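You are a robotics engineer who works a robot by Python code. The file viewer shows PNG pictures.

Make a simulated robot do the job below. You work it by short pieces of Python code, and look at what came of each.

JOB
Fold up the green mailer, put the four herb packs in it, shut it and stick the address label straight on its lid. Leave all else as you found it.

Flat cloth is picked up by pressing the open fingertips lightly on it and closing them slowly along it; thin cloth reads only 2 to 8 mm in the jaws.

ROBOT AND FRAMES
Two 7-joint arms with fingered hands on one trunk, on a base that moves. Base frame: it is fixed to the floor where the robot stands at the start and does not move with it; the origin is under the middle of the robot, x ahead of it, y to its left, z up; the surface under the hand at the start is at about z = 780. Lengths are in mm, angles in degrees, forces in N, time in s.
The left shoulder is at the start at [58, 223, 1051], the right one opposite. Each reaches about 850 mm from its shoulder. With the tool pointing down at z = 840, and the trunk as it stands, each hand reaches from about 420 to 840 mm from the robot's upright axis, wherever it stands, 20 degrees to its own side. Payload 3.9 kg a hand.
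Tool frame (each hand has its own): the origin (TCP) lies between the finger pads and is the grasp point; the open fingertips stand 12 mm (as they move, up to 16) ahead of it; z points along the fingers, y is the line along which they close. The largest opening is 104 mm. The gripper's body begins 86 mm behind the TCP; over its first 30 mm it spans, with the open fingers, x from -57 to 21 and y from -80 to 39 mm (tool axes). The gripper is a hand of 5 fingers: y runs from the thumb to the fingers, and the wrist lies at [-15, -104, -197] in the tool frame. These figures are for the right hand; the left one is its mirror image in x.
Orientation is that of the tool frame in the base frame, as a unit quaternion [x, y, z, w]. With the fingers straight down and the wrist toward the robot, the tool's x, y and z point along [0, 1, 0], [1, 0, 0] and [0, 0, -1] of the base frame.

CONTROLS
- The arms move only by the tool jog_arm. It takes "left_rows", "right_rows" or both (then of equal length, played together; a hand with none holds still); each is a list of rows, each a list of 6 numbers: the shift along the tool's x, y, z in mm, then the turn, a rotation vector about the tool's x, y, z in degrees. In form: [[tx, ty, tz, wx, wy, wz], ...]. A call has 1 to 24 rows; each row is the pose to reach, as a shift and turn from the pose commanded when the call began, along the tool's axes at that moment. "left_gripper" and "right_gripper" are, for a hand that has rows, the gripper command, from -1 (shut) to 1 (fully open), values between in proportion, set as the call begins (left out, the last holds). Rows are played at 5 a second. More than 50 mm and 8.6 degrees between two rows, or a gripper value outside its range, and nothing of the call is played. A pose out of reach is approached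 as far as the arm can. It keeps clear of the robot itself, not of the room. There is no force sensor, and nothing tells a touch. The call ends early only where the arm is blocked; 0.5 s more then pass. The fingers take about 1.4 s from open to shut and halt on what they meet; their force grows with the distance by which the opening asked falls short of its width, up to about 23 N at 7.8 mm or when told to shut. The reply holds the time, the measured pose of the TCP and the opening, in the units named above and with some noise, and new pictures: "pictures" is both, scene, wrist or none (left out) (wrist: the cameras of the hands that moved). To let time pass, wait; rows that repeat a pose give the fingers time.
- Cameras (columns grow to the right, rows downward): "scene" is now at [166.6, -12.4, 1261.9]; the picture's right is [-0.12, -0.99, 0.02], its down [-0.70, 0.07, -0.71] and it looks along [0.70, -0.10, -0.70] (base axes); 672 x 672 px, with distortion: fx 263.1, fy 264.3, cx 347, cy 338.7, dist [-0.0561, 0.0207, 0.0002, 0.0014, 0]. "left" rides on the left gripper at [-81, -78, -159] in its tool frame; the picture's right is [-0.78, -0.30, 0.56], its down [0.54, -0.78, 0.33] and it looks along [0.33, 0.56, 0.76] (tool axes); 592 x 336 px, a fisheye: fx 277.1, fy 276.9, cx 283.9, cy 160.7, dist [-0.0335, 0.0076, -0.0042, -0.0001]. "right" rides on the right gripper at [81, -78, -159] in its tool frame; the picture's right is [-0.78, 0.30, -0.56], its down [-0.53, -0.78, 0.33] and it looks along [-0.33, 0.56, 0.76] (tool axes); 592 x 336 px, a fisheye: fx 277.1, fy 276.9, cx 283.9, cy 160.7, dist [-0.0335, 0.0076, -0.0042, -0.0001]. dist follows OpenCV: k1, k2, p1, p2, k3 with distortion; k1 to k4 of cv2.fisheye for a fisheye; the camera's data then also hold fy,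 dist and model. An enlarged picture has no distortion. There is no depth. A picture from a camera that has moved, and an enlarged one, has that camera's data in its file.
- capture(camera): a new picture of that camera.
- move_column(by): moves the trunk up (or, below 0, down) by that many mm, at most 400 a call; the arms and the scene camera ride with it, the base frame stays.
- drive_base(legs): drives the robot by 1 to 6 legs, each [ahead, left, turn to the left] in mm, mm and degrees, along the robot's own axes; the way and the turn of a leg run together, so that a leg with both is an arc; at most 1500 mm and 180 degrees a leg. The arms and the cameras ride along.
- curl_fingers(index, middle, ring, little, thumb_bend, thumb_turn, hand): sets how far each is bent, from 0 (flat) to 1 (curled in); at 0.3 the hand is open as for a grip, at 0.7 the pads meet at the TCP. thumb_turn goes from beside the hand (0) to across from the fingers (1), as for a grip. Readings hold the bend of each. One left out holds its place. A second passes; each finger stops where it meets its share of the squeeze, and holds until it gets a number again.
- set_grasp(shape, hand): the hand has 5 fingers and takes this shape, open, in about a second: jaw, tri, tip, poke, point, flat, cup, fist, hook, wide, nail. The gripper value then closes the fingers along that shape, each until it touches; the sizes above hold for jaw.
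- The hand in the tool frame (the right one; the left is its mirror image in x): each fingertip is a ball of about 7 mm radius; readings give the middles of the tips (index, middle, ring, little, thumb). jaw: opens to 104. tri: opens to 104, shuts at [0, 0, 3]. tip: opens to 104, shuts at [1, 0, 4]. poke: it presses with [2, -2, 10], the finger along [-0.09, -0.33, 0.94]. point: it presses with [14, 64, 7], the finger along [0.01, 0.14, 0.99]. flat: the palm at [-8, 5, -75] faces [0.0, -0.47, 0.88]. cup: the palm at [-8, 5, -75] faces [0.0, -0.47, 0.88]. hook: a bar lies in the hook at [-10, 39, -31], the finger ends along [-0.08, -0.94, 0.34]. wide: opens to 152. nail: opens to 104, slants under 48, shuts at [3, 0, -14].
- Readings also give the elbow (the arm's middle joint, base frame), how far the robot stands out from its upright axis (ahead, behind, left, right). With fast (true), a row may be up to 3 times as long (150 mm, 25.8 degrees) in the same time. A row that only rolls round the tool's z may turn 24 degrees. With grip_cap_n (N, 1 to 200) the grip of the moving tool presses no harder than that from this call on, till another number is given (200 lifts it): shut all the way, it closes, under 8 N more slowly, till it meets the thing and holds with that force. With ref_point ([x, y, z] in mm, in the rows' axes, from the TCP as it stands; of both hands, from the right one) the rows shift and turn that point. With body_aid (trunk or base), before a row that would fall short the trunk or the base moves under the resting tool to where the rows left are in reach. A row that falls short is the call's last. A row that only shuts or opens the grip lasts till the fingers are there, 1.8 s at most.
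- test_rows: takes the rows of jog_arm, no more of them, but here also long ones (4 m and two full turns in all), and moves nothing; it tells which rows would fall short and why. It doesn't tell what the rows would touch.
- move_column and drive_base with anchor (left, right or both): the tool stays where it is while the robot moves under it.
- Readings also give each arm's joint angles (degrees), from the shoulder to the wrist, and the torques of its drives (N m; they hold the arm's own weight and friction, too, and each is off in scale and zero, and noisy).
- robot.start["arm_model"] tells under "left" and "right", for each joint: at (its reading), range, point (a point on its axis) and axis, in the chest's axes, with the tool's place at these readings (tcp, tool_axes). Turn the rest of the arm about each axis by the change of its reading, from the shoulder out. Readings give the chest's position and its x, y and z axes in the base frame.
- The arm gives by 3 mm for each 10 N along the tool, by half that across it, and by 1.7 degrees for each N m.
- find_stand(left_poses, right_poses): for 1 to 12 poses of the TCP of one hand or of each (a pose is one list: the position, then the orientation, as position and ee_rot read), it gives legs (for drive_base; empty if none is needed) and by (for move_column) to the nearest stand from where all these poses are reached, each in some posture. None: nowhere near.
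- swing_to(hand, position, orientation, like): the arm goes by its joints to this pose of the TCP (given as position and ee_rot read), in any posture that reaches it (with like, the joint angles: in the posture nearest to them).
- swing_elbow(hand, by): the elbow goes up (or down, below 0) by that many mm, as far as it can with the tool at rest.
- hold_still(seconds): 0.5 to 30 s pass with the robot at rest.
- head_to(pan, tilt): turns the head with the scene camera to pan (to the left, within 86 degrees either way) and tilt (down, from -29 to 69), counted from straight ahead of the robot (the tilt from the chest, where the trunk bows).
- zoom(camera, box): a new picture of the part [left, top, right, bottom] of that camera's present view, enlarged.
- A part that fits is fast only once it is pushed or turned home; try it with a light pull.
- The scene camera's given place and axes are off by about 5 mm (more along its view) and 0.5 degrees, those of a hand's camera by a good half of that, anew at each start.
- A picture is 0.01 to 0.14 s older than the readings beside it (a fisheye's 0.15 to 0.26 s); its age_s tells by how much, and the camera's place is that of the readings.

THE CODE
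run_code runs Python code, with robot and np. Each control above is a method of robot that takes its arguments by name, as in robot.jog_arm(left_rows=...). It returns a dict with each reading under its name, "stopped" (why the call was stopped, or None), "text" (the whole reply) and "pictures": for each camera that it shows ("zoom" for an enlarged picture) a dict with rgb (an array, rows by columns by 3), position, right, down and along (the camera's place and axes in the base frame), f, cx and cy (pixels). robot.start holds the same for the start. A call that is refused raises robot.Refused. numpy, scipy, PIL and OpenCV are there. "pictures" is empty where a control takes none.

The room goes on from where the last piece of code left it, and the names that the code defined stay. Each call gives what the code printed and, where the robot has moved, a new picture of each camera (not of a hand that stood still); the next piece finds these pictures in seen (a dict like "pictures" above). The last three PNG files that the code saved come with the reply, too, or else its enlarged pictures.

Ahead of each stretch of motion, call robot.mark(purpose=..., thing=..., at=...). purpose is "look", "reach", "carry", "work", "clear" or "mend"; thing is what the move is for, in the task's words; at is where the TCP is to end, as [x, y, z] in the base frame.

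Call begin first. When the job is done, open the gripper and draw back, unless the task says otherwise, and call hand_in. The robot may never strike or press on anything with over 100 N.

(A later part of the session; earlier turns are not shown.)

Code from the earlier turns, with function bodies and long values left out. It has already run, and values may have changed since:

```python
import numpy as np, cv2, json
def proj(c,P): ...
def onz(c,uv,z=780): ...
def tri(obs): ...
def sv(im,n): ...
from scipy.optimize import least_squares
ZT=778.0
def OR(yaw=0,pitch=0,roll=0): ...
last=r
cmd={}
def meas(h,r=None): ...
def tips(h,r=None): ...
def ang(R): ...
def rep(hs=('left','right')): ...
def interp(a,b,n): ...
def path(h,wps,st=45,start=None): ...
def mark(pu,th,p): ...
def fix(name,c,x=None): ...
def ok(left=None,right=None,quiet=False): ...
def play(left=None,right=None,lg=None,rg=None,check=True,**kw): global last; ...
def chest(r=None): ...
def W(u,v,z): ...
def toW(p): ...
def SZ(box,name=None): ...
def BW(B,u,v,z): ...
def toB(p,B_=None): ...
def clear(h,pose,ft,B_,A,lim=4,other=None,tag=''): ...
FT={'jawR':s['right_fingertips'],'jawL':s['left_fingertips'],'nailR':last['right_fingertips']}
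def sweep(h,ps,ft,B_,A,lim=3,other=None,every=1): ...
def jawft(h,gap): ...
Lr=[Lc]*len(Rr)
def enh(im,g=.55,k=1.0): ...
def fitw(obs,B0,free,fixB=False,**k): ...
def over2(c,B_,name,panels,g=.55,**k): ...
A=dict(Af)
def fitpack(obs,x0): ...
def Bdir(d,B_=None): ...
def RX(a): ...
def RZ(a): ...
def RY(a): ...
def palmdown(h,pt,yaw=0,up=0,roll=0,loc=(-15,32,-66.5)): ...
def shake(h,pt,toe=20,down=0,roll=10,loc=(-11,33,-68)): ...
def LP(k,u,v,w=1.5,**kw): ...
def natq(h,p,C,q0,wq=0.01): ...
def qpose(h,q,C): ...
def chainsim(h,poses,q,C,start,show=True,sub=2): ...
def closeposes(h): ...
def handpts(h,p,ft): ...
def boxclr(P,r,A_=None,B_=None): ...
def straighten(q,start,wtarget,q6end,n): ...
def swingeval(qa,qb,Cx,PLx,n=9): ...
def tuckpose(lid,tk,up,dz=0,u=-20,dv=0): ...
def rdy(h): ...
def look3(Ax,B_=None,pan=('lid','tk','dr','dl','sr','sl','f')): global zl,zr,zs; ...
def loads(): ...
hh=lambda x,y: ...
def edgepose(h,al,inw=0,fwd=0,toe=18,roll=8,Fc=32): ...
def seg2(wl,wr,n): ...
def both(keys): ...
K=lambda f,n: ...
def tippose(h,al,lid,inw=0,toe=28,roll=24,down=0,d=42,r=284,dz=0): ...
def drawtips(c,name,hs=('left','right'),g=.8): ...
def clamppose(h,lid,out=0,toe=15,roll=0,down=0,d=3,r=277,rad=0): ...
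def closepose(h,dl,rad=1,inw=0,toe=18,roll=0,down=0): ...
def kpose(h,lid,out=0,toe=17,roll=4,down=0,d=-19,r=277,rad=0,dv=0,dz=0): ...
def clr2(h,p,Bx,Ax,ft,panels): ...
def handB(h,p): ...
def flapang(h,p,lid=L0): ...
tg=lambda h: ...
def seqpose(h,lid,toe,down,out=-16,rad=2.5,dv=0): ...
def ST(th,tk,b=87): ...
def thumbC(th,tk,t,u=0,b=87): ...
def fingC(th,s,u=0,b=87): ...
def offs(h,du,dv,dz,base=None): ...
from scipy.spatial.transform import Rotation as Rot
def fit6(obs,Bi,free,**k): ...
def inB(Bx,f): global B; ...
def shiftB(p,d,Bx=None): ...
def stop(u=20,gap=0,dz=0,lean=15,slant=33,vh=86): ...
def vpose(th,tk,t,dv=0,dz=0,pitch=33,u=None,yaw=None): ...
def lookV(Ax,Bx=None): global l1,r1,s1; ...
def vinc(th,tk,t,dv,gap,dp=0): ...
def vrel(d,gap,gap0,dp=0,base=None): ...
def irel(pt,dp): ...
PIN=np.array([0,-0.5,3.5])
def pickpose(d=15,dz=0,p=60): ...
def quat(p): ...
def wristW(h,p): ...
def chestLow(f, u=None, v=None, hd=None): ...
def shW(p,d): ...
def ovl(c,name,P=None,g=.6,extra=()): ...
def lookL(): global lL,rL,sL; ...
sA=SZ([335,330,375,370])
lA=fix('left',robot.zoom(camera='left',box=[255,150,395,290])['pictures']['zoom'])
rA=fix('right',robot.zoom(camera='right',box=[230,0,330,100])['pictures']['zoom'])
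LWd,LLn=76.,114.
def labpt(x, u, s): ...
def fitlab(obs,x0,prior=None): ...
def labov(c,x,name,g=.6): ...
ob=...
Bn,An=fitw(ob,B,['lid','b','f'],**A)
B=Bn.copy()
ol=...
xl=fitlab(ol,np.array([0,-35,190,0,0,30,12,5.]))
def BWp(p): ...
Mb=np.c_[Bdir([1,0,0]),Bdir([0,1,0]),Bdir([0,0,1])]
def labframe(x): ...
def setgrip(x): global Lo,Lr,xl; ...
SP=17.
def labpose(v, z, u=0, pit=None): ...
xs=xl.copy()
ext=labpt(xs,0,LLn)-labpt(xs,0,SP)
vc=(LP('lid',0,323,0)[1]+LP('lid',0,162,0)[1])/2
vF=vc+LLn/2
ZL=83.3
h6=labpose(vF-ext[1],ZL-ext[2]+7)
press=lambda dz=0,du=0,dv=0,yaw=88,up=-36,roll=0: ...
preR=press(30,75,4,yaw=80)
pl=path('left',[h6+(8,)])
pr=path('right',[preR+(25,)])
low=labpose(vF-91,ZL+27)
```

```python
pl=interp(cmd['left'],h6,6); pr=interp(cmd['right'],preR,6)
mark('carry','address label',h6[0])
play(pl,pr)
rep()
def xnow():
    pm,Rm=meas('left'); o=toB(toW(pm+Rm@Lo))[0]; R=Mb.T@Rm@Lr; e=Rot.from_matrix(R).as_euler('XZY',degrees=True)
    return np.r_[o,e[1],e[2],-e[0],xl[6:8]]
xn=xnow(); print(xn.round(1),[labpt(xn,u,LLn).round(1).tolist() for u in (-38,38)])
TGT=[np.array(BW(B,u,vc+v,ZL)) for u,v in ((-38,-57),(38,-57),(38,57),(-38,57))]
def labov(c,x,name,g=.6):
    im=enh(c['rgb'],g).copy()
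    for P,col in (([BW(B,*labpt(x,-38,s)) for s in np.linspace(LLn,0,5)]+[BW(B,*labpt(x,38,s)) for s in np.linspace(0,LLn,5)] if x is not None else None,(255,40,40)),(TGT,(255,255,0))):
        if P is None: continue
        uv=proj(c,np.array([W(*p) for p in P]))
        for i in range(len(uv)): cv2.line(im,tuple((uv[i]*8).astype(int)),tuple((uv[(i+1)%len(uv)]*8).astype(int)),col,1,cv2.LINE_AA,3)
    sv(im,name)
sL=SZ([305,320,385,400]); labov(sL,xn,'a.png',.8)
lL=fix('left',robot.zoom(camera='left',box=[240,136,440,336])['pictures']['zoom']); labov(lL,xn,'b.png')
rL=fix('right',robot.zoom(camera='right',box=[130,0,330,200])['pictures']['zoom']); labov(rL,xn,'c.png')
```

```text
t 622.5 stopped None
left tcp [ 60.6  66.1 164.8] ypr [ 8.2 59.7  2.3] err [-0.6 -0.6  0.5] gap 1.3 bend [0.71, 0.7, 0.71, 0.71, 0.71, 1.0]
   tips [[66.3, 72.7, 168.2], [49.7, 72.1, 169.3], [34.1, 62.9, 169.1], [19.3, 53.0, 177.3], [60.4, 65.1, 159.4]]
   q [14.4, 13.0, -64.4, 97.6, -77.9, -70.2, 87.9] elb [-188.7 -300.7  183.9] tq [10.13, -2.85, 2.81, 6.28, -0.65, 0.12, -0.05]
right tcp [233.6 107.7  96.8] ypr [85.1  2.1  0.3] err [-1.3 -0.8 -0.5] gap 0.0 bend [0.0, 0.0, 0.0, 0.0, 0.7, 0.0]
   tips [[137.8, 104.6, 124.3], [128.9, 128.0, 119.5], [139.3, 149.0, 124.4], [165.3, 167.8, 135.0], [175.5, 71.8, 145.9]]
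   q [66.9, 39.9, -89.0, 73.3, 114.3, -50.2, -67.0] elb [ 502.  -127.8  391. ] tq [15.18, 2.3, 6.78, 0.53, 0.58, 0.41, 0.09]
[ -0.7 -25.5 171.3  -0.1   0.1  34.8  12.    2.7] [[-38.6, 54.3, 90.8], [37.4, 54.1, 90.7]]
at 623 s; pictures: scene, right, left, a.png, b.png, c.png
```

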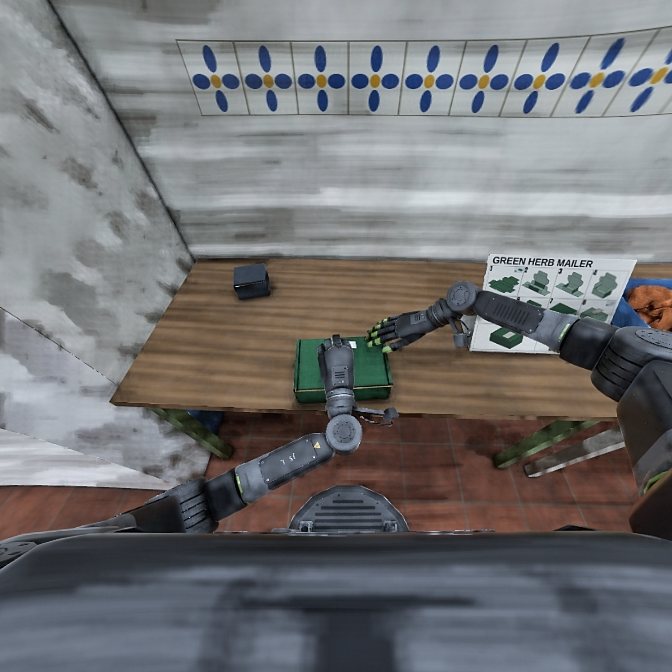

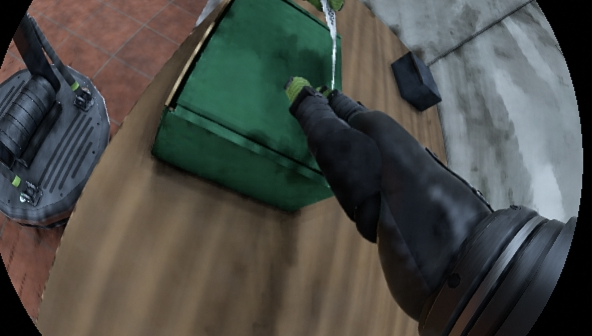

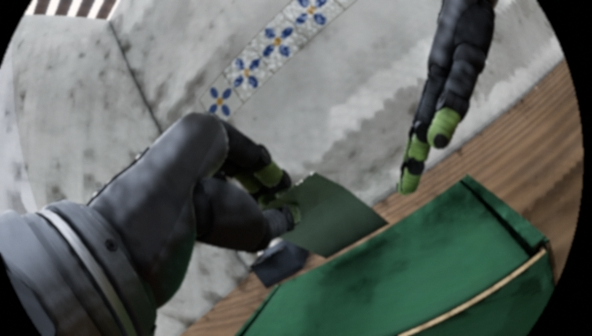

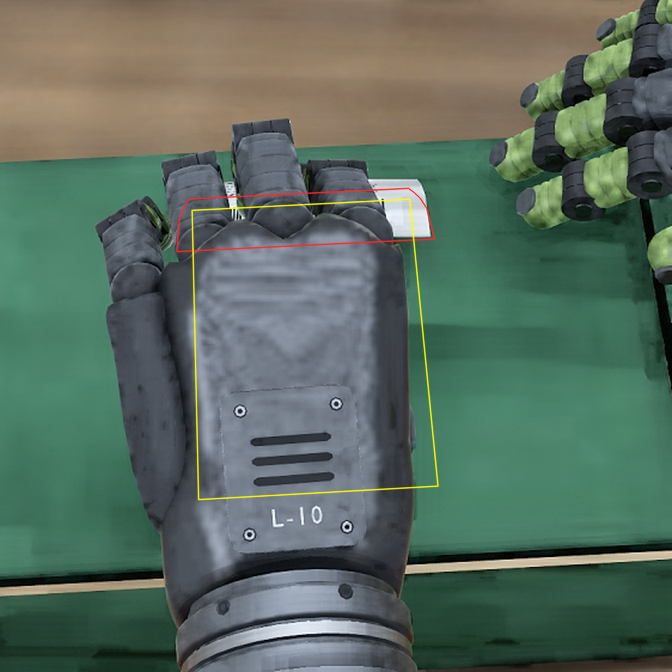

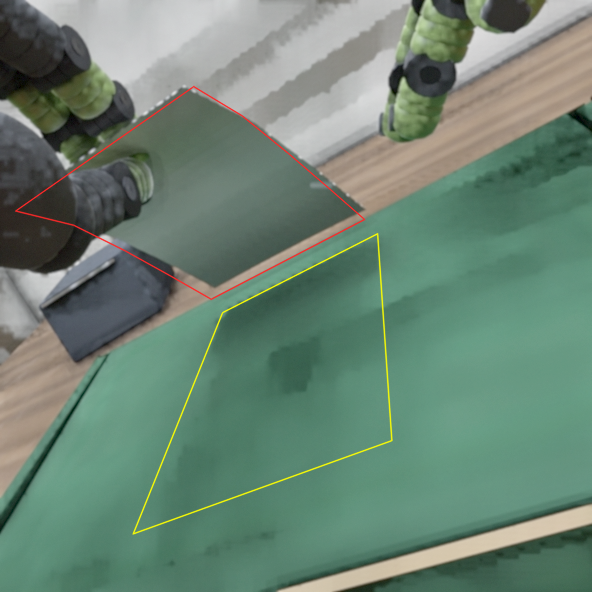

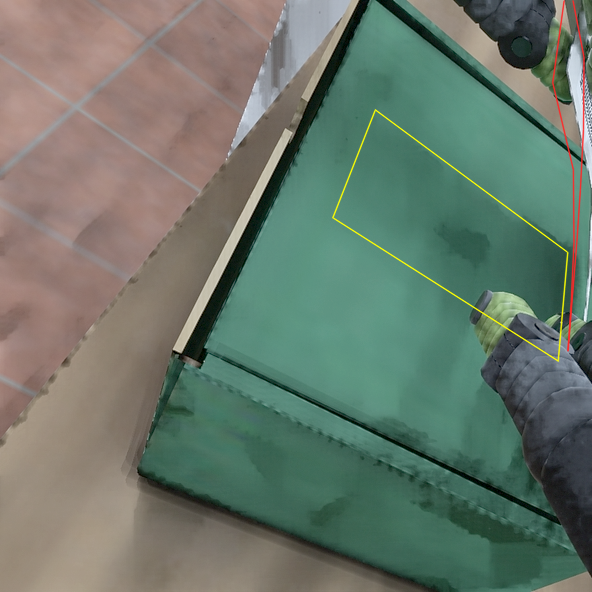

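```python
sA=SZ([335,330,375,370]); sv(enh(sA['rgb'],.8),'a.png')
lA=fix('left',robot.zoom(camera='left',box=[255,150,395,290])['pictures']['zoom']); sv(enh(lA['rgb'],.6),'b.png')
rA=fix('right',robot.zoom(camera='right',box=[270,0,380,110])['pictures']['zoom']); sv(enh(rA['rgb'],.8),'c.png')
```

```text
at 623 s; pictures: a.png, b.png, c.png
```

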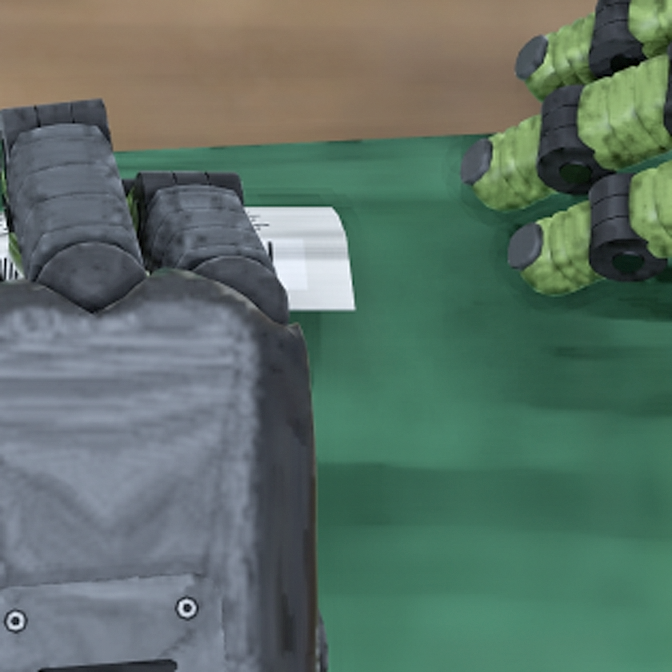

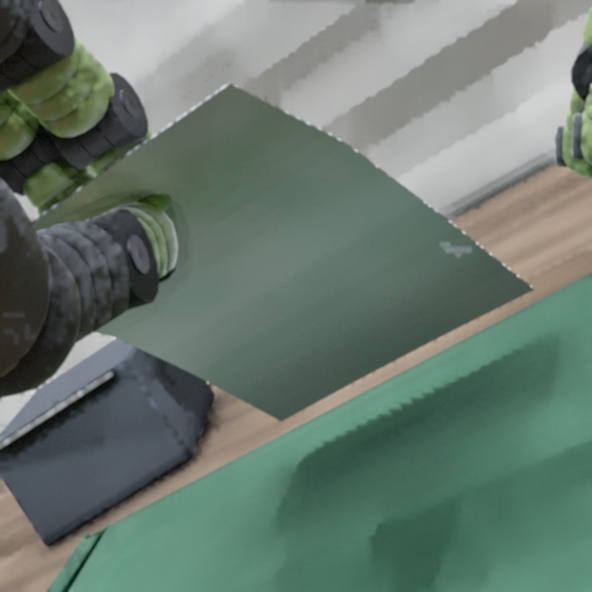

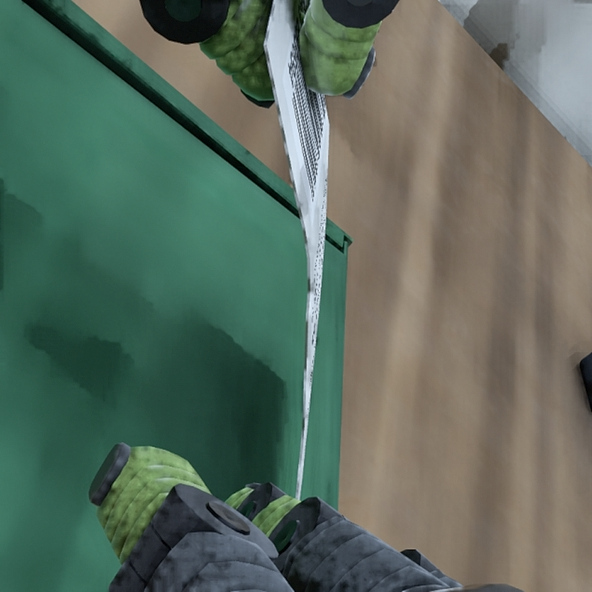

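```python
def mk(nseg):
    def lp(x,u,s):
        seg=LLn/nseg; angs=[x[5],x[5]+x[6],x[5]+x[6]+x[7],x[5]+x[6]+1.3*x[7]][:nseg]; p=np.zeros(3)
        for i in range(nseg):
            l=np.clip(s-i*seg,0 if i else -50,seg if i<nseg-1 else 99); a=np.radians(angs[i]-x[5]); p+=l*np.array([0,np.cos(a),-np.sin(a)])
        p[0]=u
        return x[:3]+(Rot.from_euler('x',-x[5],degrees=True)*Rot.from_euler('z',x[3],degrees=True)*Rot.from_euler('y',x[4],degrees=True)).apply(p)
    return lp
ol2=[(lA,38,0,(230,84)),(lA,38,[20],(290,113)),(lA,38,[38],(355,148)),(lA,38,[75],(450,219)),(lA,38,LLn,(533,289)),(lA,-38,LLn,(283,421)),(lA,-38,[55],(105,334)),(lA,-38,[85],(210,385)),(lA,[-10],0,(45,210)),
(sA,38,0,(355,309)),(sA,[25],0,(289,309)),(sA,38,[30],(347,240)),(rA,38,0,(266,42)),(rA,38,[20],(285,140)),(rA,38,[38],(304,225)),(rA,38,[60],(307,320)),(rA,38,[100],(300,470))]
for n in (4,3):
    labpt=mk(n); print(n); xf=fitlab(ol2,xn)
labov(lA,xf,'a.png'); labov(sA,xf,'b.png',.8); labov(rA,xf,'c.png')
print('old picture, 3 segments'); _=fitlab(ol,xl)
```

```text
4
x [ -3.2 -24.2 172.7  -2.4  -1.2  30.2  13.7   7.2] free [23. 45. 81. 49. 86. -7. 29. 26. 16. 32. 52. 89.] res [1.3 1.3 0.3 0.2 1.5 1.3 0.9 0.3 0.7 1.5 0.8 1.3 2.5 0.6 0.4 0.3 1.7]
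NL NR FL FR [[-41.2, -23.2, 171.2], [34.7, -25.2, 174.2], [-36.0, 56.8, 92.2], [39.9, 54.8, 95.1]]
3
x [ -3.3 -24.2 172.8  -2.4  -1.2  32.3  15.4   6.9] free [22. 46. 82. 49. 86. -7. 29. 28. 16. 32. 52. 89.] res [1.4 0.8 0.4 0.3 1.3 1.8 0.9 0.3 0.6 1.6 0.9 1.4 2.3 1.1 0.5 0.1 1.4]
NL NR FL FR [[-41.3, -23.3, 171.3], [34.6, -25.1, 174.3], [-36.1, 56.4, 92.0], [39.8, 54.5, 95.1]]
old picture, 3 segments
x [  0.1 -37.8 191.2  -3.8   0.2  37.6   5.7  11.4] free [ 32.  78.  48. -10.  22.  49.  76.] res [0.7 0.3 0.5 0.1 0.1 0.3 0.2 0.3 0.3 0.7 0.4]
NL NR FL FR [[-37.8, -35.7, 189.7], [38.0, -39.8, 192.6], [-30.5, 43.8, 109.6], [45.4, 39.7, 112.4]]
at 623 s; pictures: a.png, b.png, c.png
```

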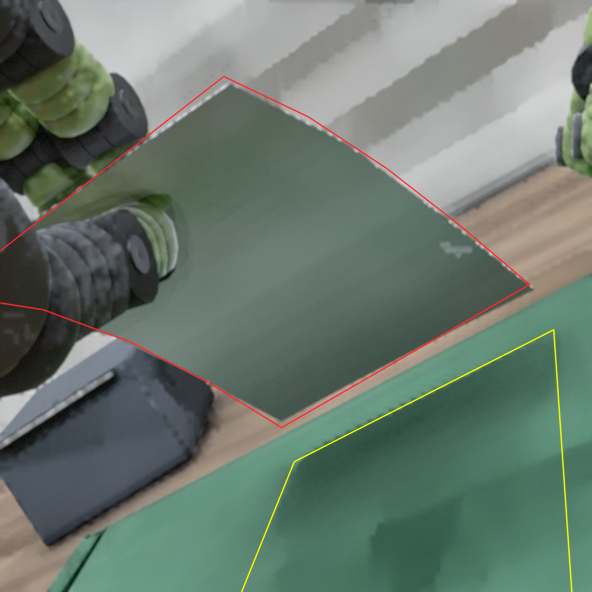

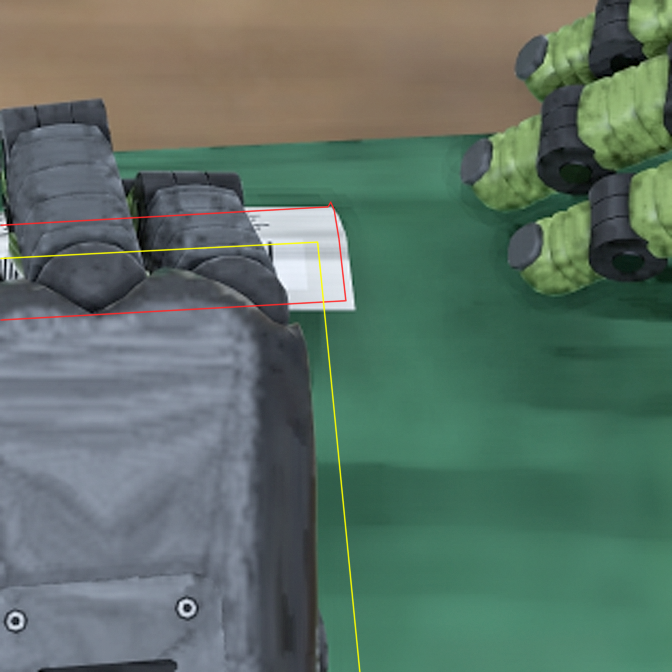

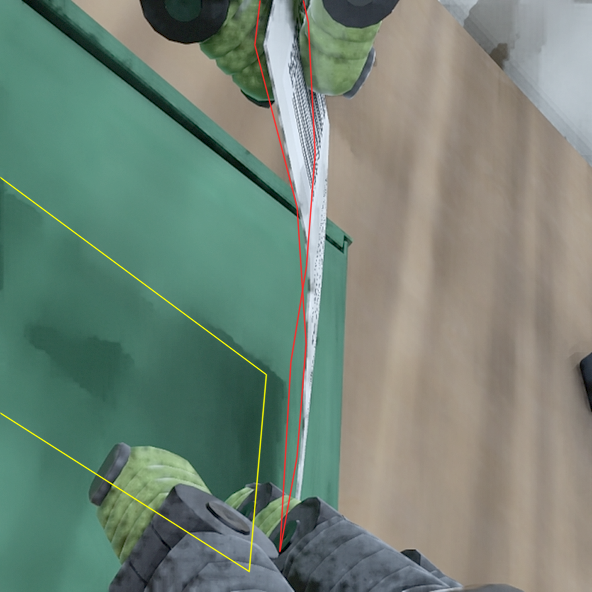

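```python
xf2=xf.copy(); xf2[4]=0.0; xf2[3]=-2.6
setgrip(xf2)
xs=xl.copy(); xs[3:5]=0; ext=labpt(xs,0,LLn)-labpt(xs,0,SP); print(ext.round(1),np.hypot(ext[1],ext[2]))
h0=-ext[2]; X0=ext[1]
arc=[(X0,h0+8),(X0,h0+5),(X0,h0+2),(X0+0.8,h0-1)]+[(np.sqrt(c*c-h*h),h) for h,c in [(h0-5,96.2),(60,96.6),(53,96.8),(46,96.6),(40,96.3),(34,95.8)]]
ps=[labpose(vF-X,ZL+h) for X,h in arc]
print(np.round(arc,1).tolist()); print([toB(toW(p[0]))[0].round(1).tolist() for p in [cmd['left']]+ps[:2]], ang(ps[0][1]))
mark('carry','address label',ps[-1][0])
play(ps,None)
rep()
sL=SZ([305,320,385,400]); labov(sL,None,'a.png',.8)
lL=fix('left',robot.zoom(camera='left',box=[240,116,460,336])['pictures']['zoom']); labov(lL,None,'b.png')
rL=fix('right',robot.zoom(camera='right',box=[200,0,370,170])['pictures']['zoom']); labov(rL,None,'c.png')
```

```text
[  0.   65.4 -70.3] 95.9793020603149
[[65.4, 78.3], [65.4, 75.3], [65.4, 72.3], [66.2, 69.3], [70.7, 65.3], [75.7, 60.0], [81.0, 53.0], [84.9, 46.0], [87.6, 40.0], [89.6, 34.0]]
[[-2.2, -12.3, 164.3], [-0.2, -13.5, 162.6], [-0.2, -13.5, 159.6]] [10.4 59.8  3.7]
t 625.0 stopped None
left tcp [ 65.2  40.4 119.2] ypr [10.  59.8  3.4] err [-0.3 -1.2  0.8] gap 0.7 bend [0.7, 0.7, 0.71, 0.71, 0.71, 1.0]
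   tips [[71.3, 46.9, 121.6], [54.9, 44.6, 124.5], [39.0, 36.4, 124.0], [25.4, 25.5, 132.6], [65.0, 39.4, 113.8]]
   q [11.2, 10.9, -66.9, 90.0, -84.3, -73.8, 94.4] elb [-174.5 -319.3  176.9] tq [9.43, -4.6, 2.15, 5.96, -0.72, -0.04, -0.06]
right tcp [234.1 107.5  96.7] ypr [85.1  2.   0.4] err [-0.7 -1.  -0.6] gap 0.0 bend [0.0, 0.0, 0.0, 0.0, 0.7, 0.0]
   tips [[138.3, 104.5, 124.2], [129.4, 127.8, 119.3], [139.8, 148.8, 124.2], [165.8, 167.7, 134.8], [176.0, 71.7, 145.8]]
   q [66.9, 39.9, -89.0, 73.3, 114.3, -50.1, -66.9] elb [ 502.  -127.8  391. ] tq [15.62, 1.94, 6.69, 0.31, 0.55, 0.32, 0.09]
at 625 s; pictures: scene, left, a.png, b.png, c.png
```

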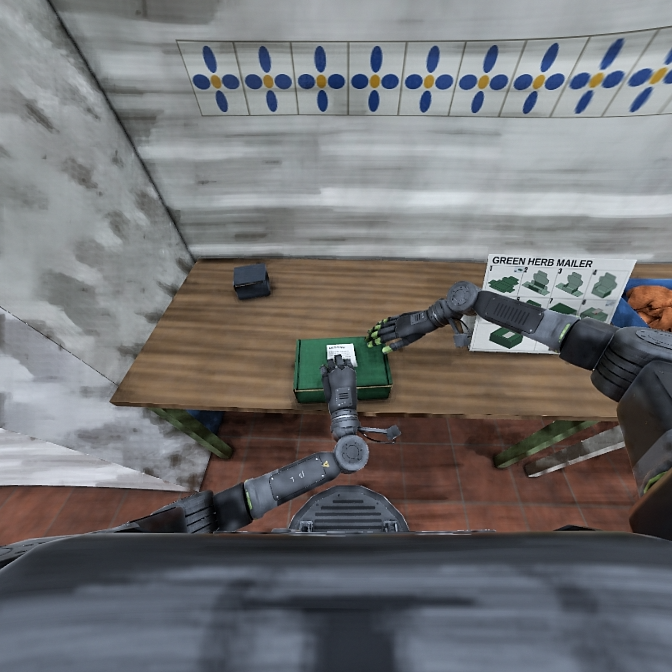

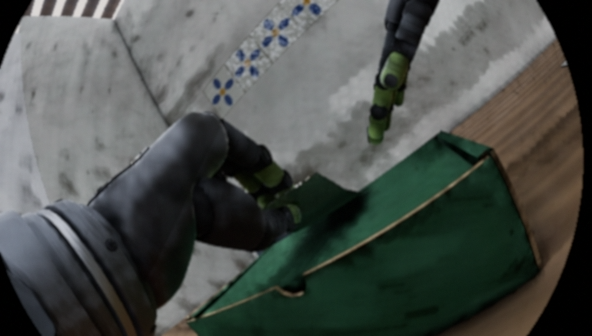

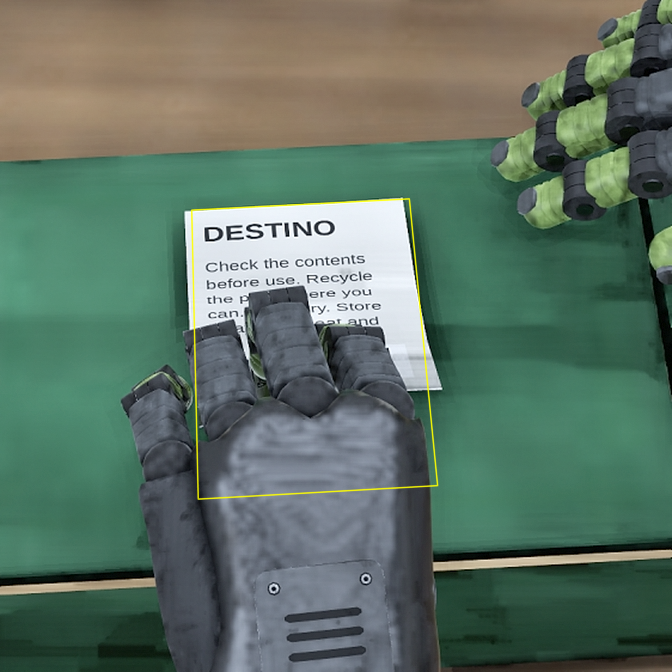

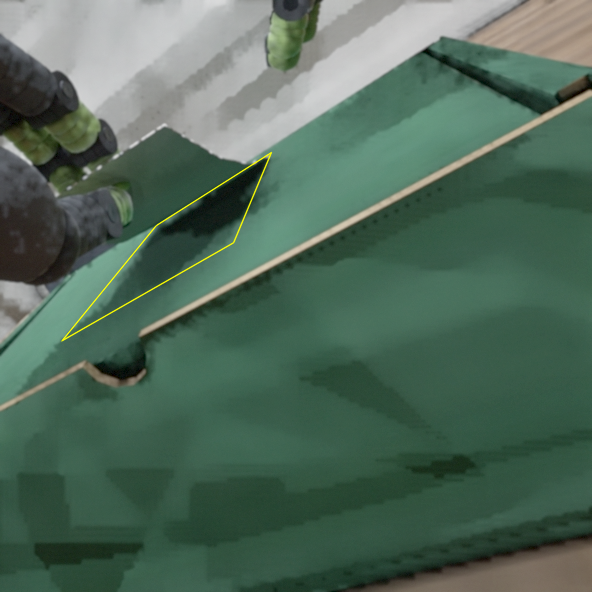

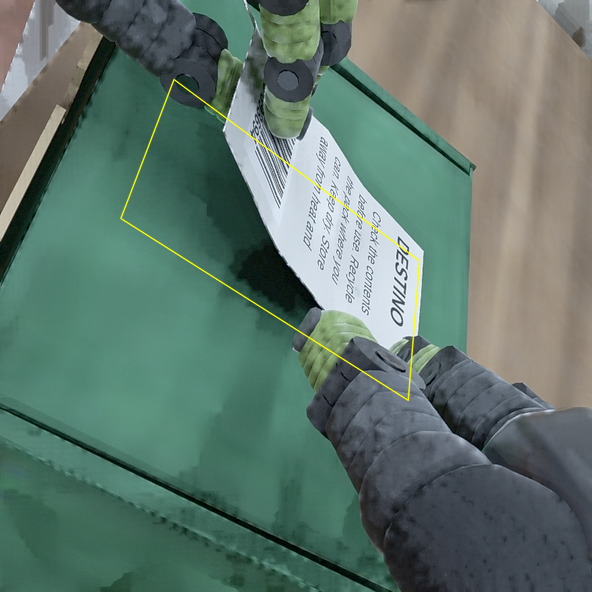

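```python
def lidxy(c,px,z=83.4): return toB(toW(onz(c,[px],ZT+z)[0]))[0][:2]
a,b=lidxy(sL,(185,211)),lidxy(sL,(404,198)); print(a,b,'yaw',np.degrees(np.arctan2(*(b-a)[::-1])))
a,b=lidxy(sL,(0,161)),lidxy(sL,(490,139)); print('lid back edge',a,b,np.degrees(np.arctan2(*(b-a)[::-1])))
P,res=tri([(sL,(442,389)),(rL,(223,131))]); print('NR',toB(toW(P))[0],res)
a,b=lidxy(rL,(423,251)),lidxy(rL,(415,335)); print('right cam far edge',a,b,np.degrees(np.arctan2(*(b-a)[::-1])))
a,b=lidxy(rL,(472,175)),lidxy(rL,(467,345)); print('right cam back edge',a,b,np.degrees(np.arctan2(*(b-a)[::-1])))
```

```text
[-40.3  54.3] [36.2 55.1] yaw 0.564114095941371
lid back edge [-105.3   80.6] [68.9 79.3] -0.4051905087538588
NR [ 38.9 -49.3 126.4] [np.float64(0.7207116996884938), np.float64(0.7207116996884223)]
right cam far edge [-45.1  56.5] [ 4.4 55.8] -0.8408936468209274
right cam back edge [-122.6   82.6] [-9.4 82.9] 0.1377857407483147
at 625 s; pictures: none, as the robot has not moved
```

```python
low=labpose(vF-90.5,ZL+27,u=-1.5)
pr=path('right',[press(20,30,2,yaw=85)+(18,),press(9,2,0)+(16,),press(2,0,0)+(5,),press(-5,0,0)+(4,)])
pl=interp(cmd['left'],low,3); pl=pl+[low]*(len(pr)-3)
mark('work','address label',pr[-1][0])
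tqR0=np.array(last['right_joint torques'])
play(pl,pr)
rep(); print([toB(t)[0].round(1).tolist() for t in tips('right')])
sL=SZ([305,320,385,400]); labov(sL,None,'a.png',.8)
lL=fix('left',robot.zoom(camera='left',box=[240,116,460,336])['pictures']['zoom']); labov(lL,None,'b.png')
rL=fix('right',robot.zoom(camera='right',box=[200,0,370,170])['pictures']['zoom']); labov(rL,None,'c.png')
```

```text
t 627.3 stopped None
left tcp [ 62.7  40.7 111.7] ypr [10.1 59.9  3.4] err [-1.4  0.2  0.3] gap 0.8 bend [0.7, 0.7, 0.71, 0.71, 0.71, 1.0]
   tips [[68.8, 47.2, 114.1], [52.4, 45.0, 117.0], [36.4, 36.7, 116.5], [22.9, 25.8, 125.0], [63.3, 40.2, 105.7]]
   q [11.0, 10.8, -67.0, 88.6, -84.7, -73.9, 95.8] elb [-174.3 -323.7  178. ] tq [9.36, -4.64, 2.17, 6.04, -0.67, 0.02, 0.01]
right tcp [161.8 113.9  63.8] ypr [93.2  2.1 -0.1] err [-0.4  2.   1.5] gap 0.0 bend [0.0, 0.0, 0.0, 0.0, 0.7, 0.0]
   tips [[67.5, 97.3, 91.3], [54.3, 118.6, 89.9], [62.7, 141.4, 91.7], [85.8, 163.6, 102.4], [109.4, 69.9, 112.7]]
   q [64.5, 26.6, -88.8, 61.3, 114.5, -52.2, -74.3] elb [436.9 -98.1 364.8] tq [14.95, 0.37, 5.16, -0.08, 0.37, 0.09, 0.03]
[[6.9, 17.5, 91.3], [-4.3, 40.0, 89.9], [6.2, 61.9, 91.7], [31.3, 81.9, 102.4], [46.1, -13.5, 112.7]]
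at 627 s; pictures: scene, right, left, a.png, b.png, c.png
```

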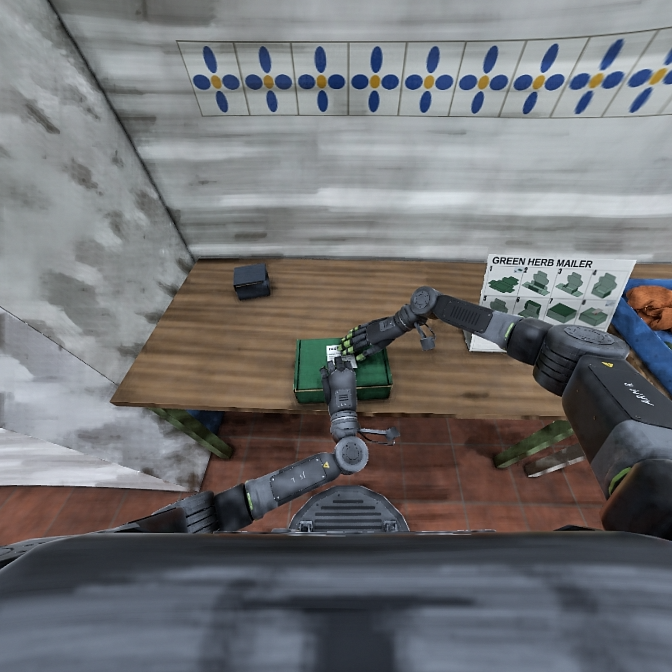

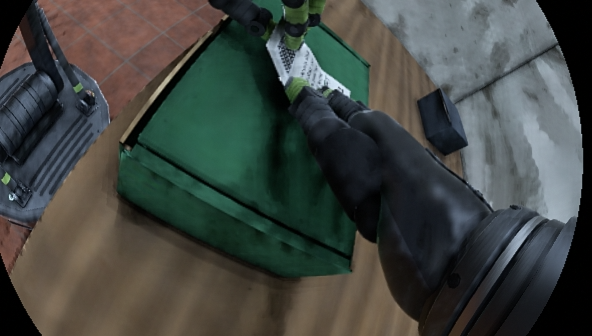

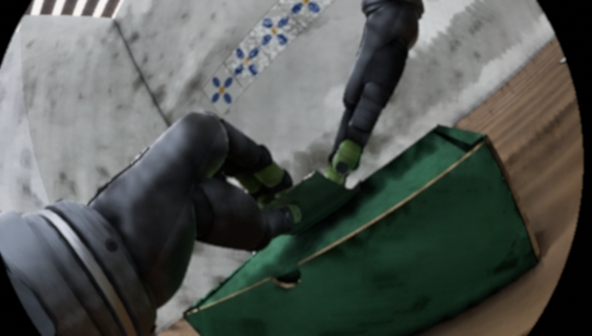

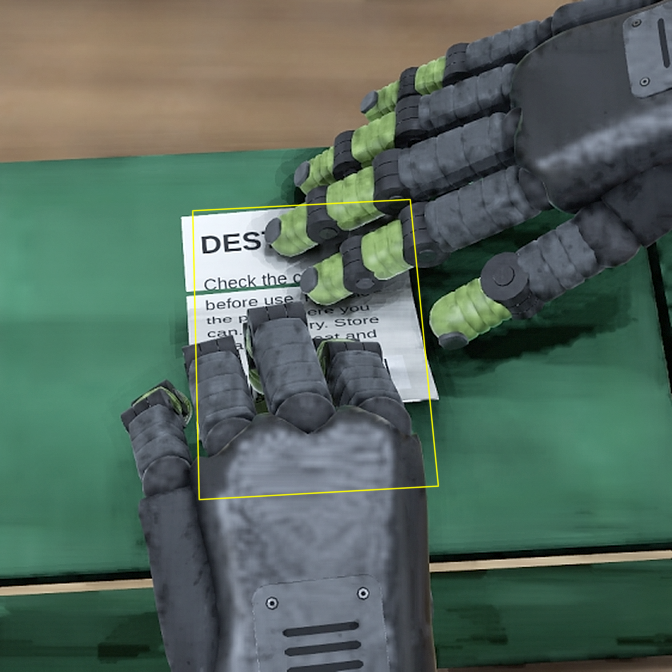

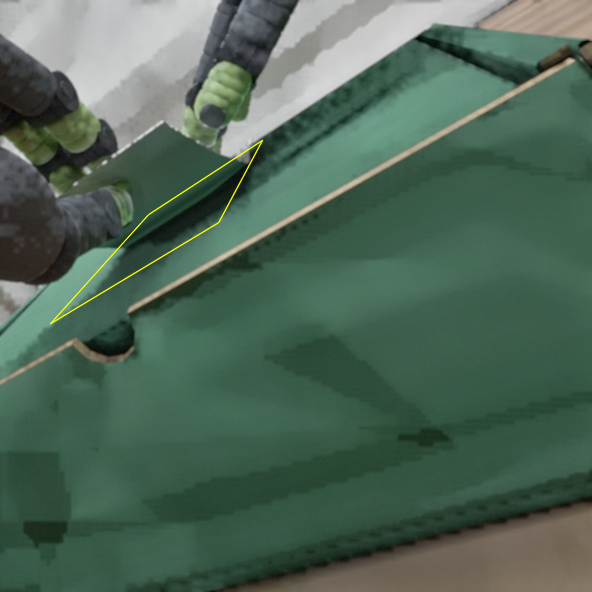

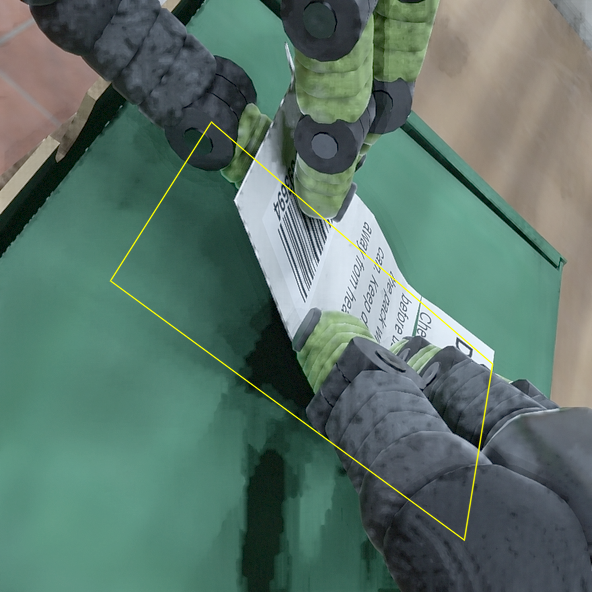

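```python
b0=cmd['left']
ps=[shiftB(b0,d) for d in [(0,0,2),(0,0,5),(0,-2,7),(0,-12,8),(-2,-26,8),(-10,-40,10),(-35,-48,22),(-75,-48,42)]]
away=(W(-75,5,190),OR(-8,52,0))
pl=ps+path('left',[away+(40,)],start=ps[-1])
print(ok(pl,None),len(pl))
sweep('left',pl,jawft('left',18),B,A,lim=6,other=('right',cmd['right'],FT['flatR']))
mark('clear','address label',pl[-1][0])
play(pl,None,lg=18/52-1)
rep()
sL=SZ([305,320,385,400]); labov(sL,None,'a.png',.8)
lL=fix('left',robot.zoom(camera='left',box=[300,76,560,336])['pictures']['zoom']); labov(lL,None,'b.png')
rL=fix('right',robot.zoom(camera='right',box=[200,0,370,170])['pictures']['zoom']); labov(rL,None,'c.png')
```

```text
True 11
0 [ 64.  41. 113.] thumbD-lid:-1 thumbP-lid:-1 thumbT-lid:6
1 [ 64.  41. 116.] thumbD-lid:2 thumbP-lid:2
2 [ 64.  39. 118.] thumbD-lid:4 thumbP-lid:4
3 [ 65.  29. 119.] thumbD-lid:5 thumbP-lid:5
t 630.9 stopped None
left tcp [-74.8   4.  188.8] ypr [-8.  52.  -0.3] err [ 0.2 -1.  -1.2] gap 18.4 bend [0.63, 0.63, 0.63, 0.63, 0.62, 1.0]
   tips [[-67.2, 16.1, 200.0], [-83.7, 18.3, 199.0], [-99.9, 17.7, 202.7], [-117.7, 12.3, 210.8], [-74.5, -4.2, 173.6]]
   q [9.0, 52.6, -60.8, 126.3, -62.6, -55.3, 98.9] elb [-378.6 -355.4  285.7] tq [8.14, 6.88, 4.43, 5.47, -0.5, -0.05, -0.08]
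right tcp [159.7 111.1  65.5] ypr [93.6  2.6 -0. ] err [-2.6 -0.9  3.2] gap 0.0 bend [0.0, 0.0, 0.0, 0.0, 0.7, 0.0]
   tips [[65.6, 93.9, 93.8], [54.3, 115.7, 89.4], [60.6, 137.9, 94.1], [83.6, 160.3, 104.6], [107.9, 66.8, 114.9]]
   q [64.3, 26.6, -88.5, 61.4, 114.9, -52.5, -75.0] elb [436.9 -98.1 364.8] tq [14.89, 1.67, 4.51, -0.65, -0.12, 0.6, 0.17]
at 631 s; pictures: scene, left, a.png, b.png, c.png
```

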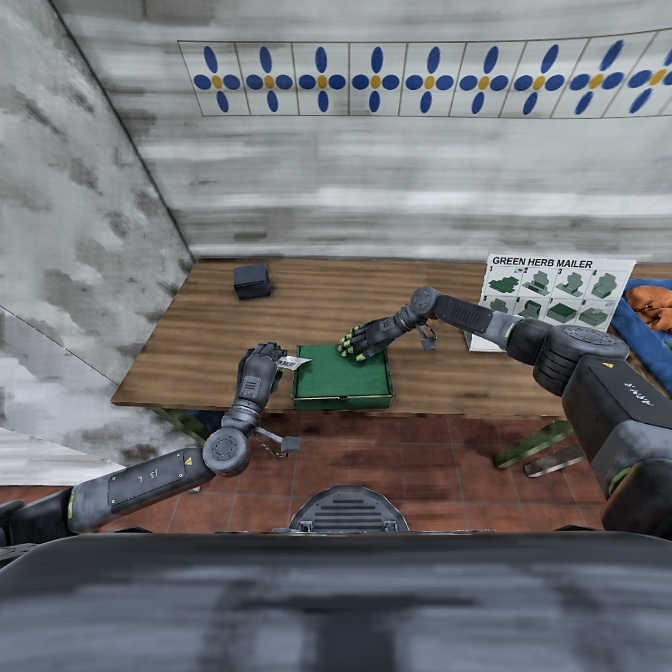

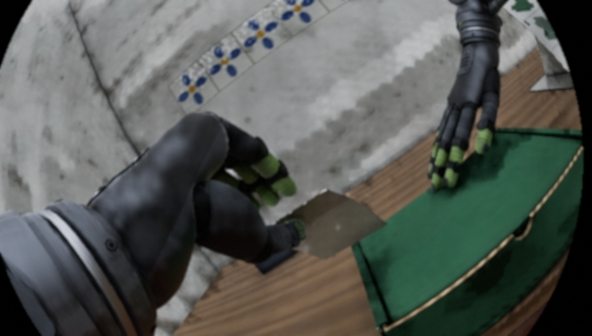

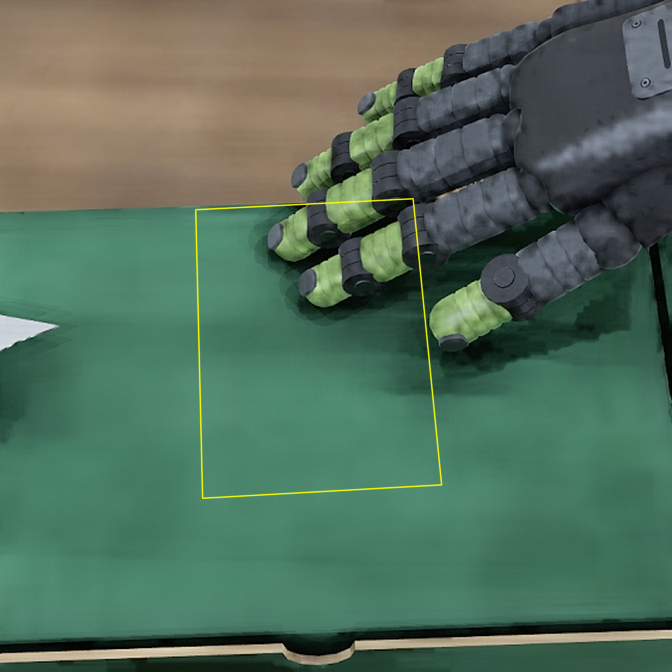

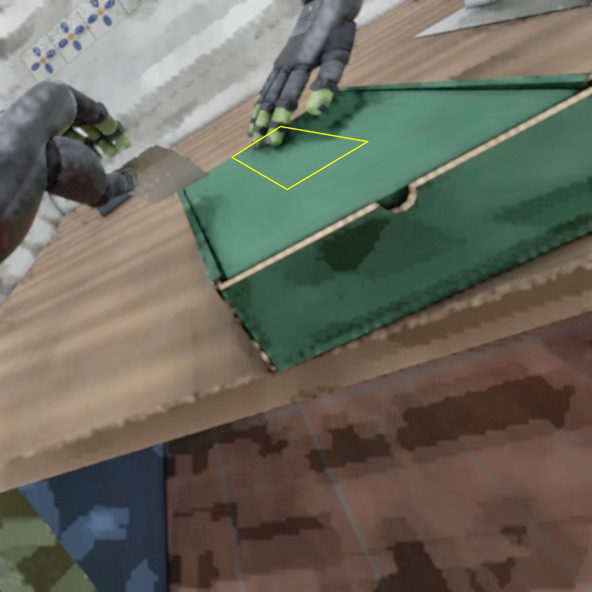

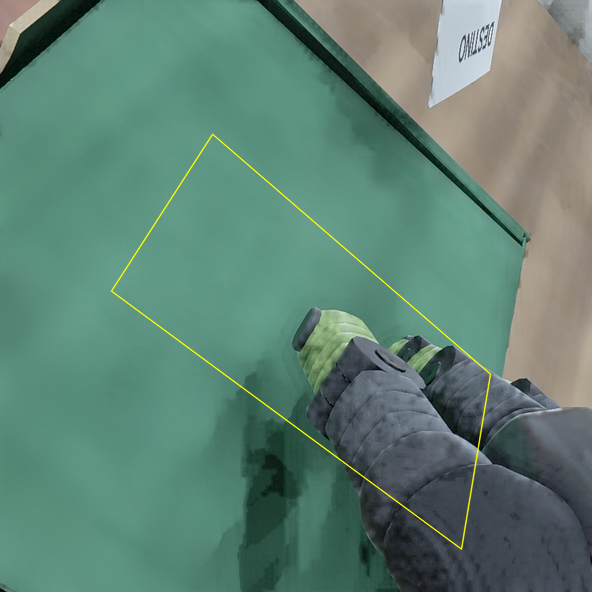

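```python
lA=fix('left',robot.zoom(camera='left',box=[230,130,400,300])['pictures']['zoom']); sv(enh(lA['rgb'],.6),'a.png')
sA=SZ([235,325,325,415]); sv(enh(sA['rgb'],.8),'b.png')
rA=fix('right',robot.zoom(camera='right',box=[250,0,400,150])['pictures']['zoom']); sv(enh(rA['rgb'],.8),'c.png')
```

```text
at 631 s; pictures: a.png, b.png, c.png
```

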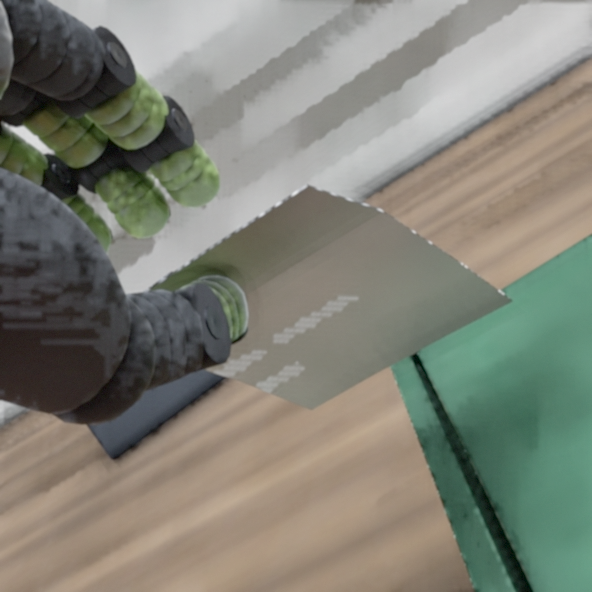

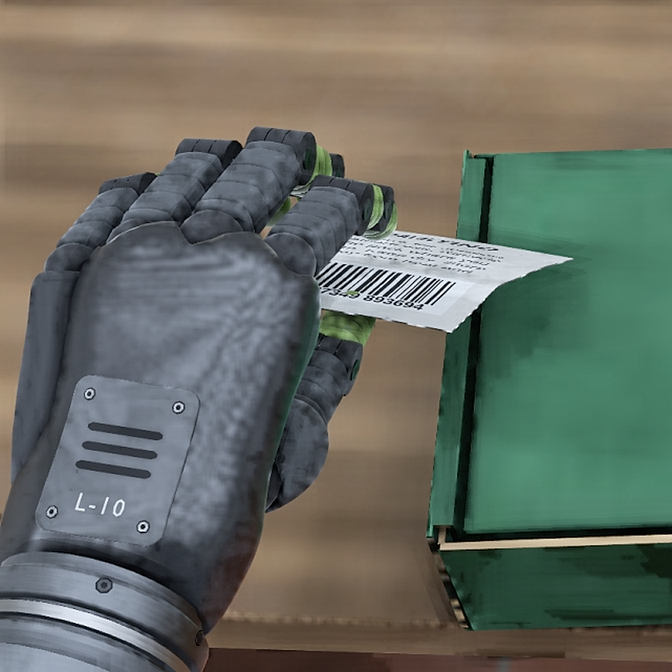

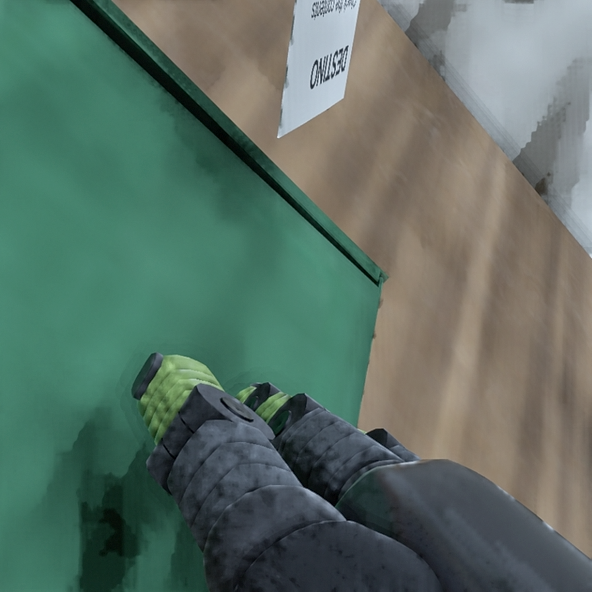

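```python
sB=SZ([285,320,405,440]); sv(enh(sB['rgb'],.6),'a.png')
rB=fix('right',robot.zoom(camera='right',box=[90,0,390,300])['pictures']['zoom']); sv(enh(rB['rgb'],.6),'b.png')
lB=fix('left',robot.zoom(camera='left',box=[330,80,586,336])['pictures']['zoom']); sv(enh(lB['rgb'],.6),'c.png')
ol3=[(lA,38,0,(309,185)),(lA,38,38,(381,210)),(lA,38,LLn,(511,299)),(lA,-38,LLn,(311,409)),(lA,[-5],0,(160,287)),(lA,-38,[80],(230,378)),
(sA,38,0,(451,331)),(sA,38,38,(499,287)),(sA,38,LLn,(572,259)),(sA,[-5],0,(322,309)),(sA,[-20],LLn,(400,232)),(rA,38,LLn,(278,138)),(rA,-38,LLn,(345,98)),(rA,38,[80],(295,10)),(rA,-38,[80],(358,10))]
x0=xnow(); x0[6:8]=15,7; print(x0.round(1)); x3=fitlab(ol3,x0)
pm,Rm=meas('left'); o,R=labframe(x3); print('tool: origin',(Rm.T@(o-pm)).round(1),'euler',Rot.from_matrix(Rm.T@R).as_euler('XZY',degrees=True).round(1),'before',Rot.from_matrix(Lr).as_euler('XZY',degrees=True).round(1))
print('thumb in label',((W(*tips('left')[4])-o)@R).round(1))
```

```text
[-147.   -71.8  198.2  -16.6    8.2   41.6   15.     7. ]
x [-146.2  -77.7  185.7  -15.     6.3   35.9    9.1    9.4] free [ -5.  72.  -5. -29.  83.  88.] res [0.3 0.4 0.6 0.8 0.3 2.1 0.1 0.6 0.7 0.4 0.3 1.6 2.8 0.2 0.8]
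NL NR FL FR [[-182.7, -67.4, 183.4], [-109.8, -88.1, 188.1], [-155.8, 9.8, 105.3], [-82.8, -11.0, 110.0]]
tool: origin [ -0.7 -12.1 -10.5] euler [ 86.7   4.  178.8] before [ 91.9   6.3 179.6]
thumb in label [-0.5 13.2 -5.7]
at 631 s; pictures: a.png, b.png, c.png
```

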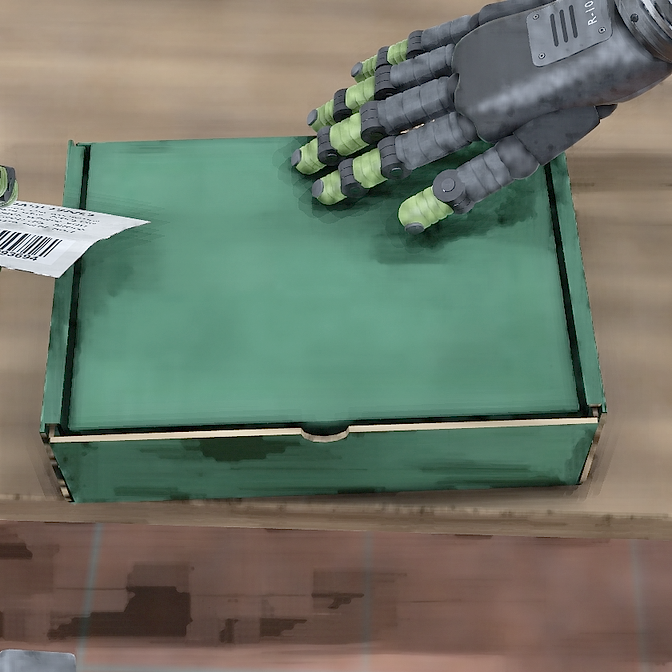

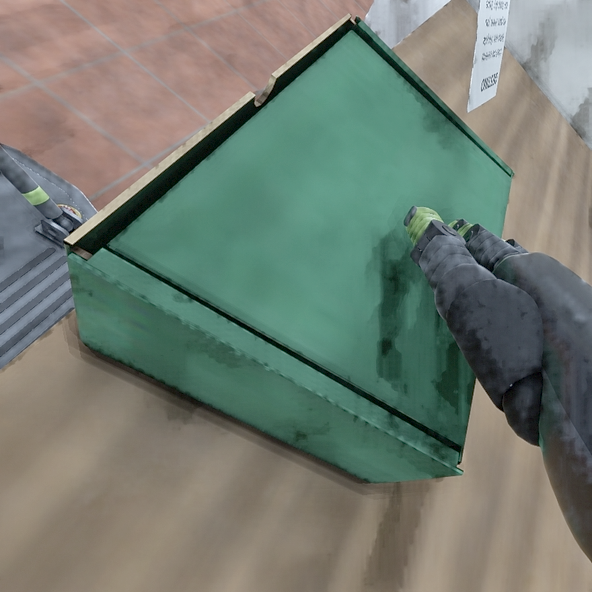

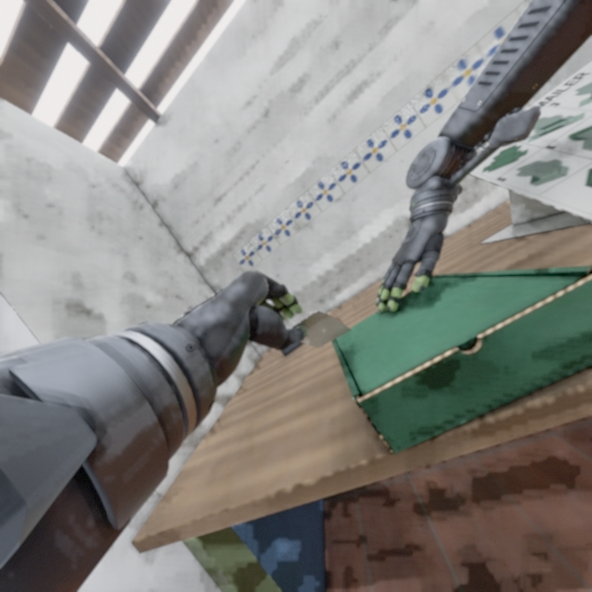

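```python
setgrip(x3)
ob=[(sB,'f',126,-81.5,0,(578,484)),(sB,'f',-126,-81.5,0,(75,502)),(sB,'f',126,-162.5,1.5,(598,420)),(sB,'f',-126,-162.5,1.5,(51,439)),(sB,'lid',116,323,0,(577,409)),(sB,'lid',-116,323,0,(70,425)),(sB,'lid',-116,162,0,(91,143)),(sB,'f',12,-162.5,1.5,(349,428)),(sB,'f',-12,-162.5,1.5,(301,430)),
(rB,'f',126,-162.5,1.5,(68,241)),(rB,'f',-126,-162.5,1.5,(350,17)),(rB,'lid',116,323,0,(108,246)),(rB,'lid',116,162,0,(457,443)),(rB,'lid',-116,323,0,(352,31)),(rB,'f',126,-81.5,0,(81,344))]
Bn,An=fitw(ob,B+[0,-25,0],['lid','b','f'],**A); print(LP('lid',0,323,0,**An).round(1),LP('lid',0,162,0,**An).round(1))
over2(sB,Bn,'a.png',('lid','f'),**An)
for px in [(91,143),(300,137),(70,425),(577,409)]: print(toB(toW(onz(sB,[px],ZT+83)[0]),Bn)[0].round(1))
print(np.round(np.array(last['right_joint torques'])-tqR0,2))
```

```text
B [63.2 53.8  3.7] {'lid': 91.5, 'b': 89.7, 'f': 87.1} res mm [0.7 0.2 0.6 1.1 0.9 1.3 2.9 1.1 1.  2.  1.1 1.8 0.9 1.8 4.4]
[  0.  -79.1  80.1] [ 0.  81.9 83.5]
[-118.9   80.1   83. ]
[-9.1 80.1 83. ]
[-116.8  -80.5   83. ]
[116.2 -80.7  83. ]
[-0.7 -0.3 -2.2 -1.  -0.7  0.3  0.1]
at 631 s; pictures: a.png
```

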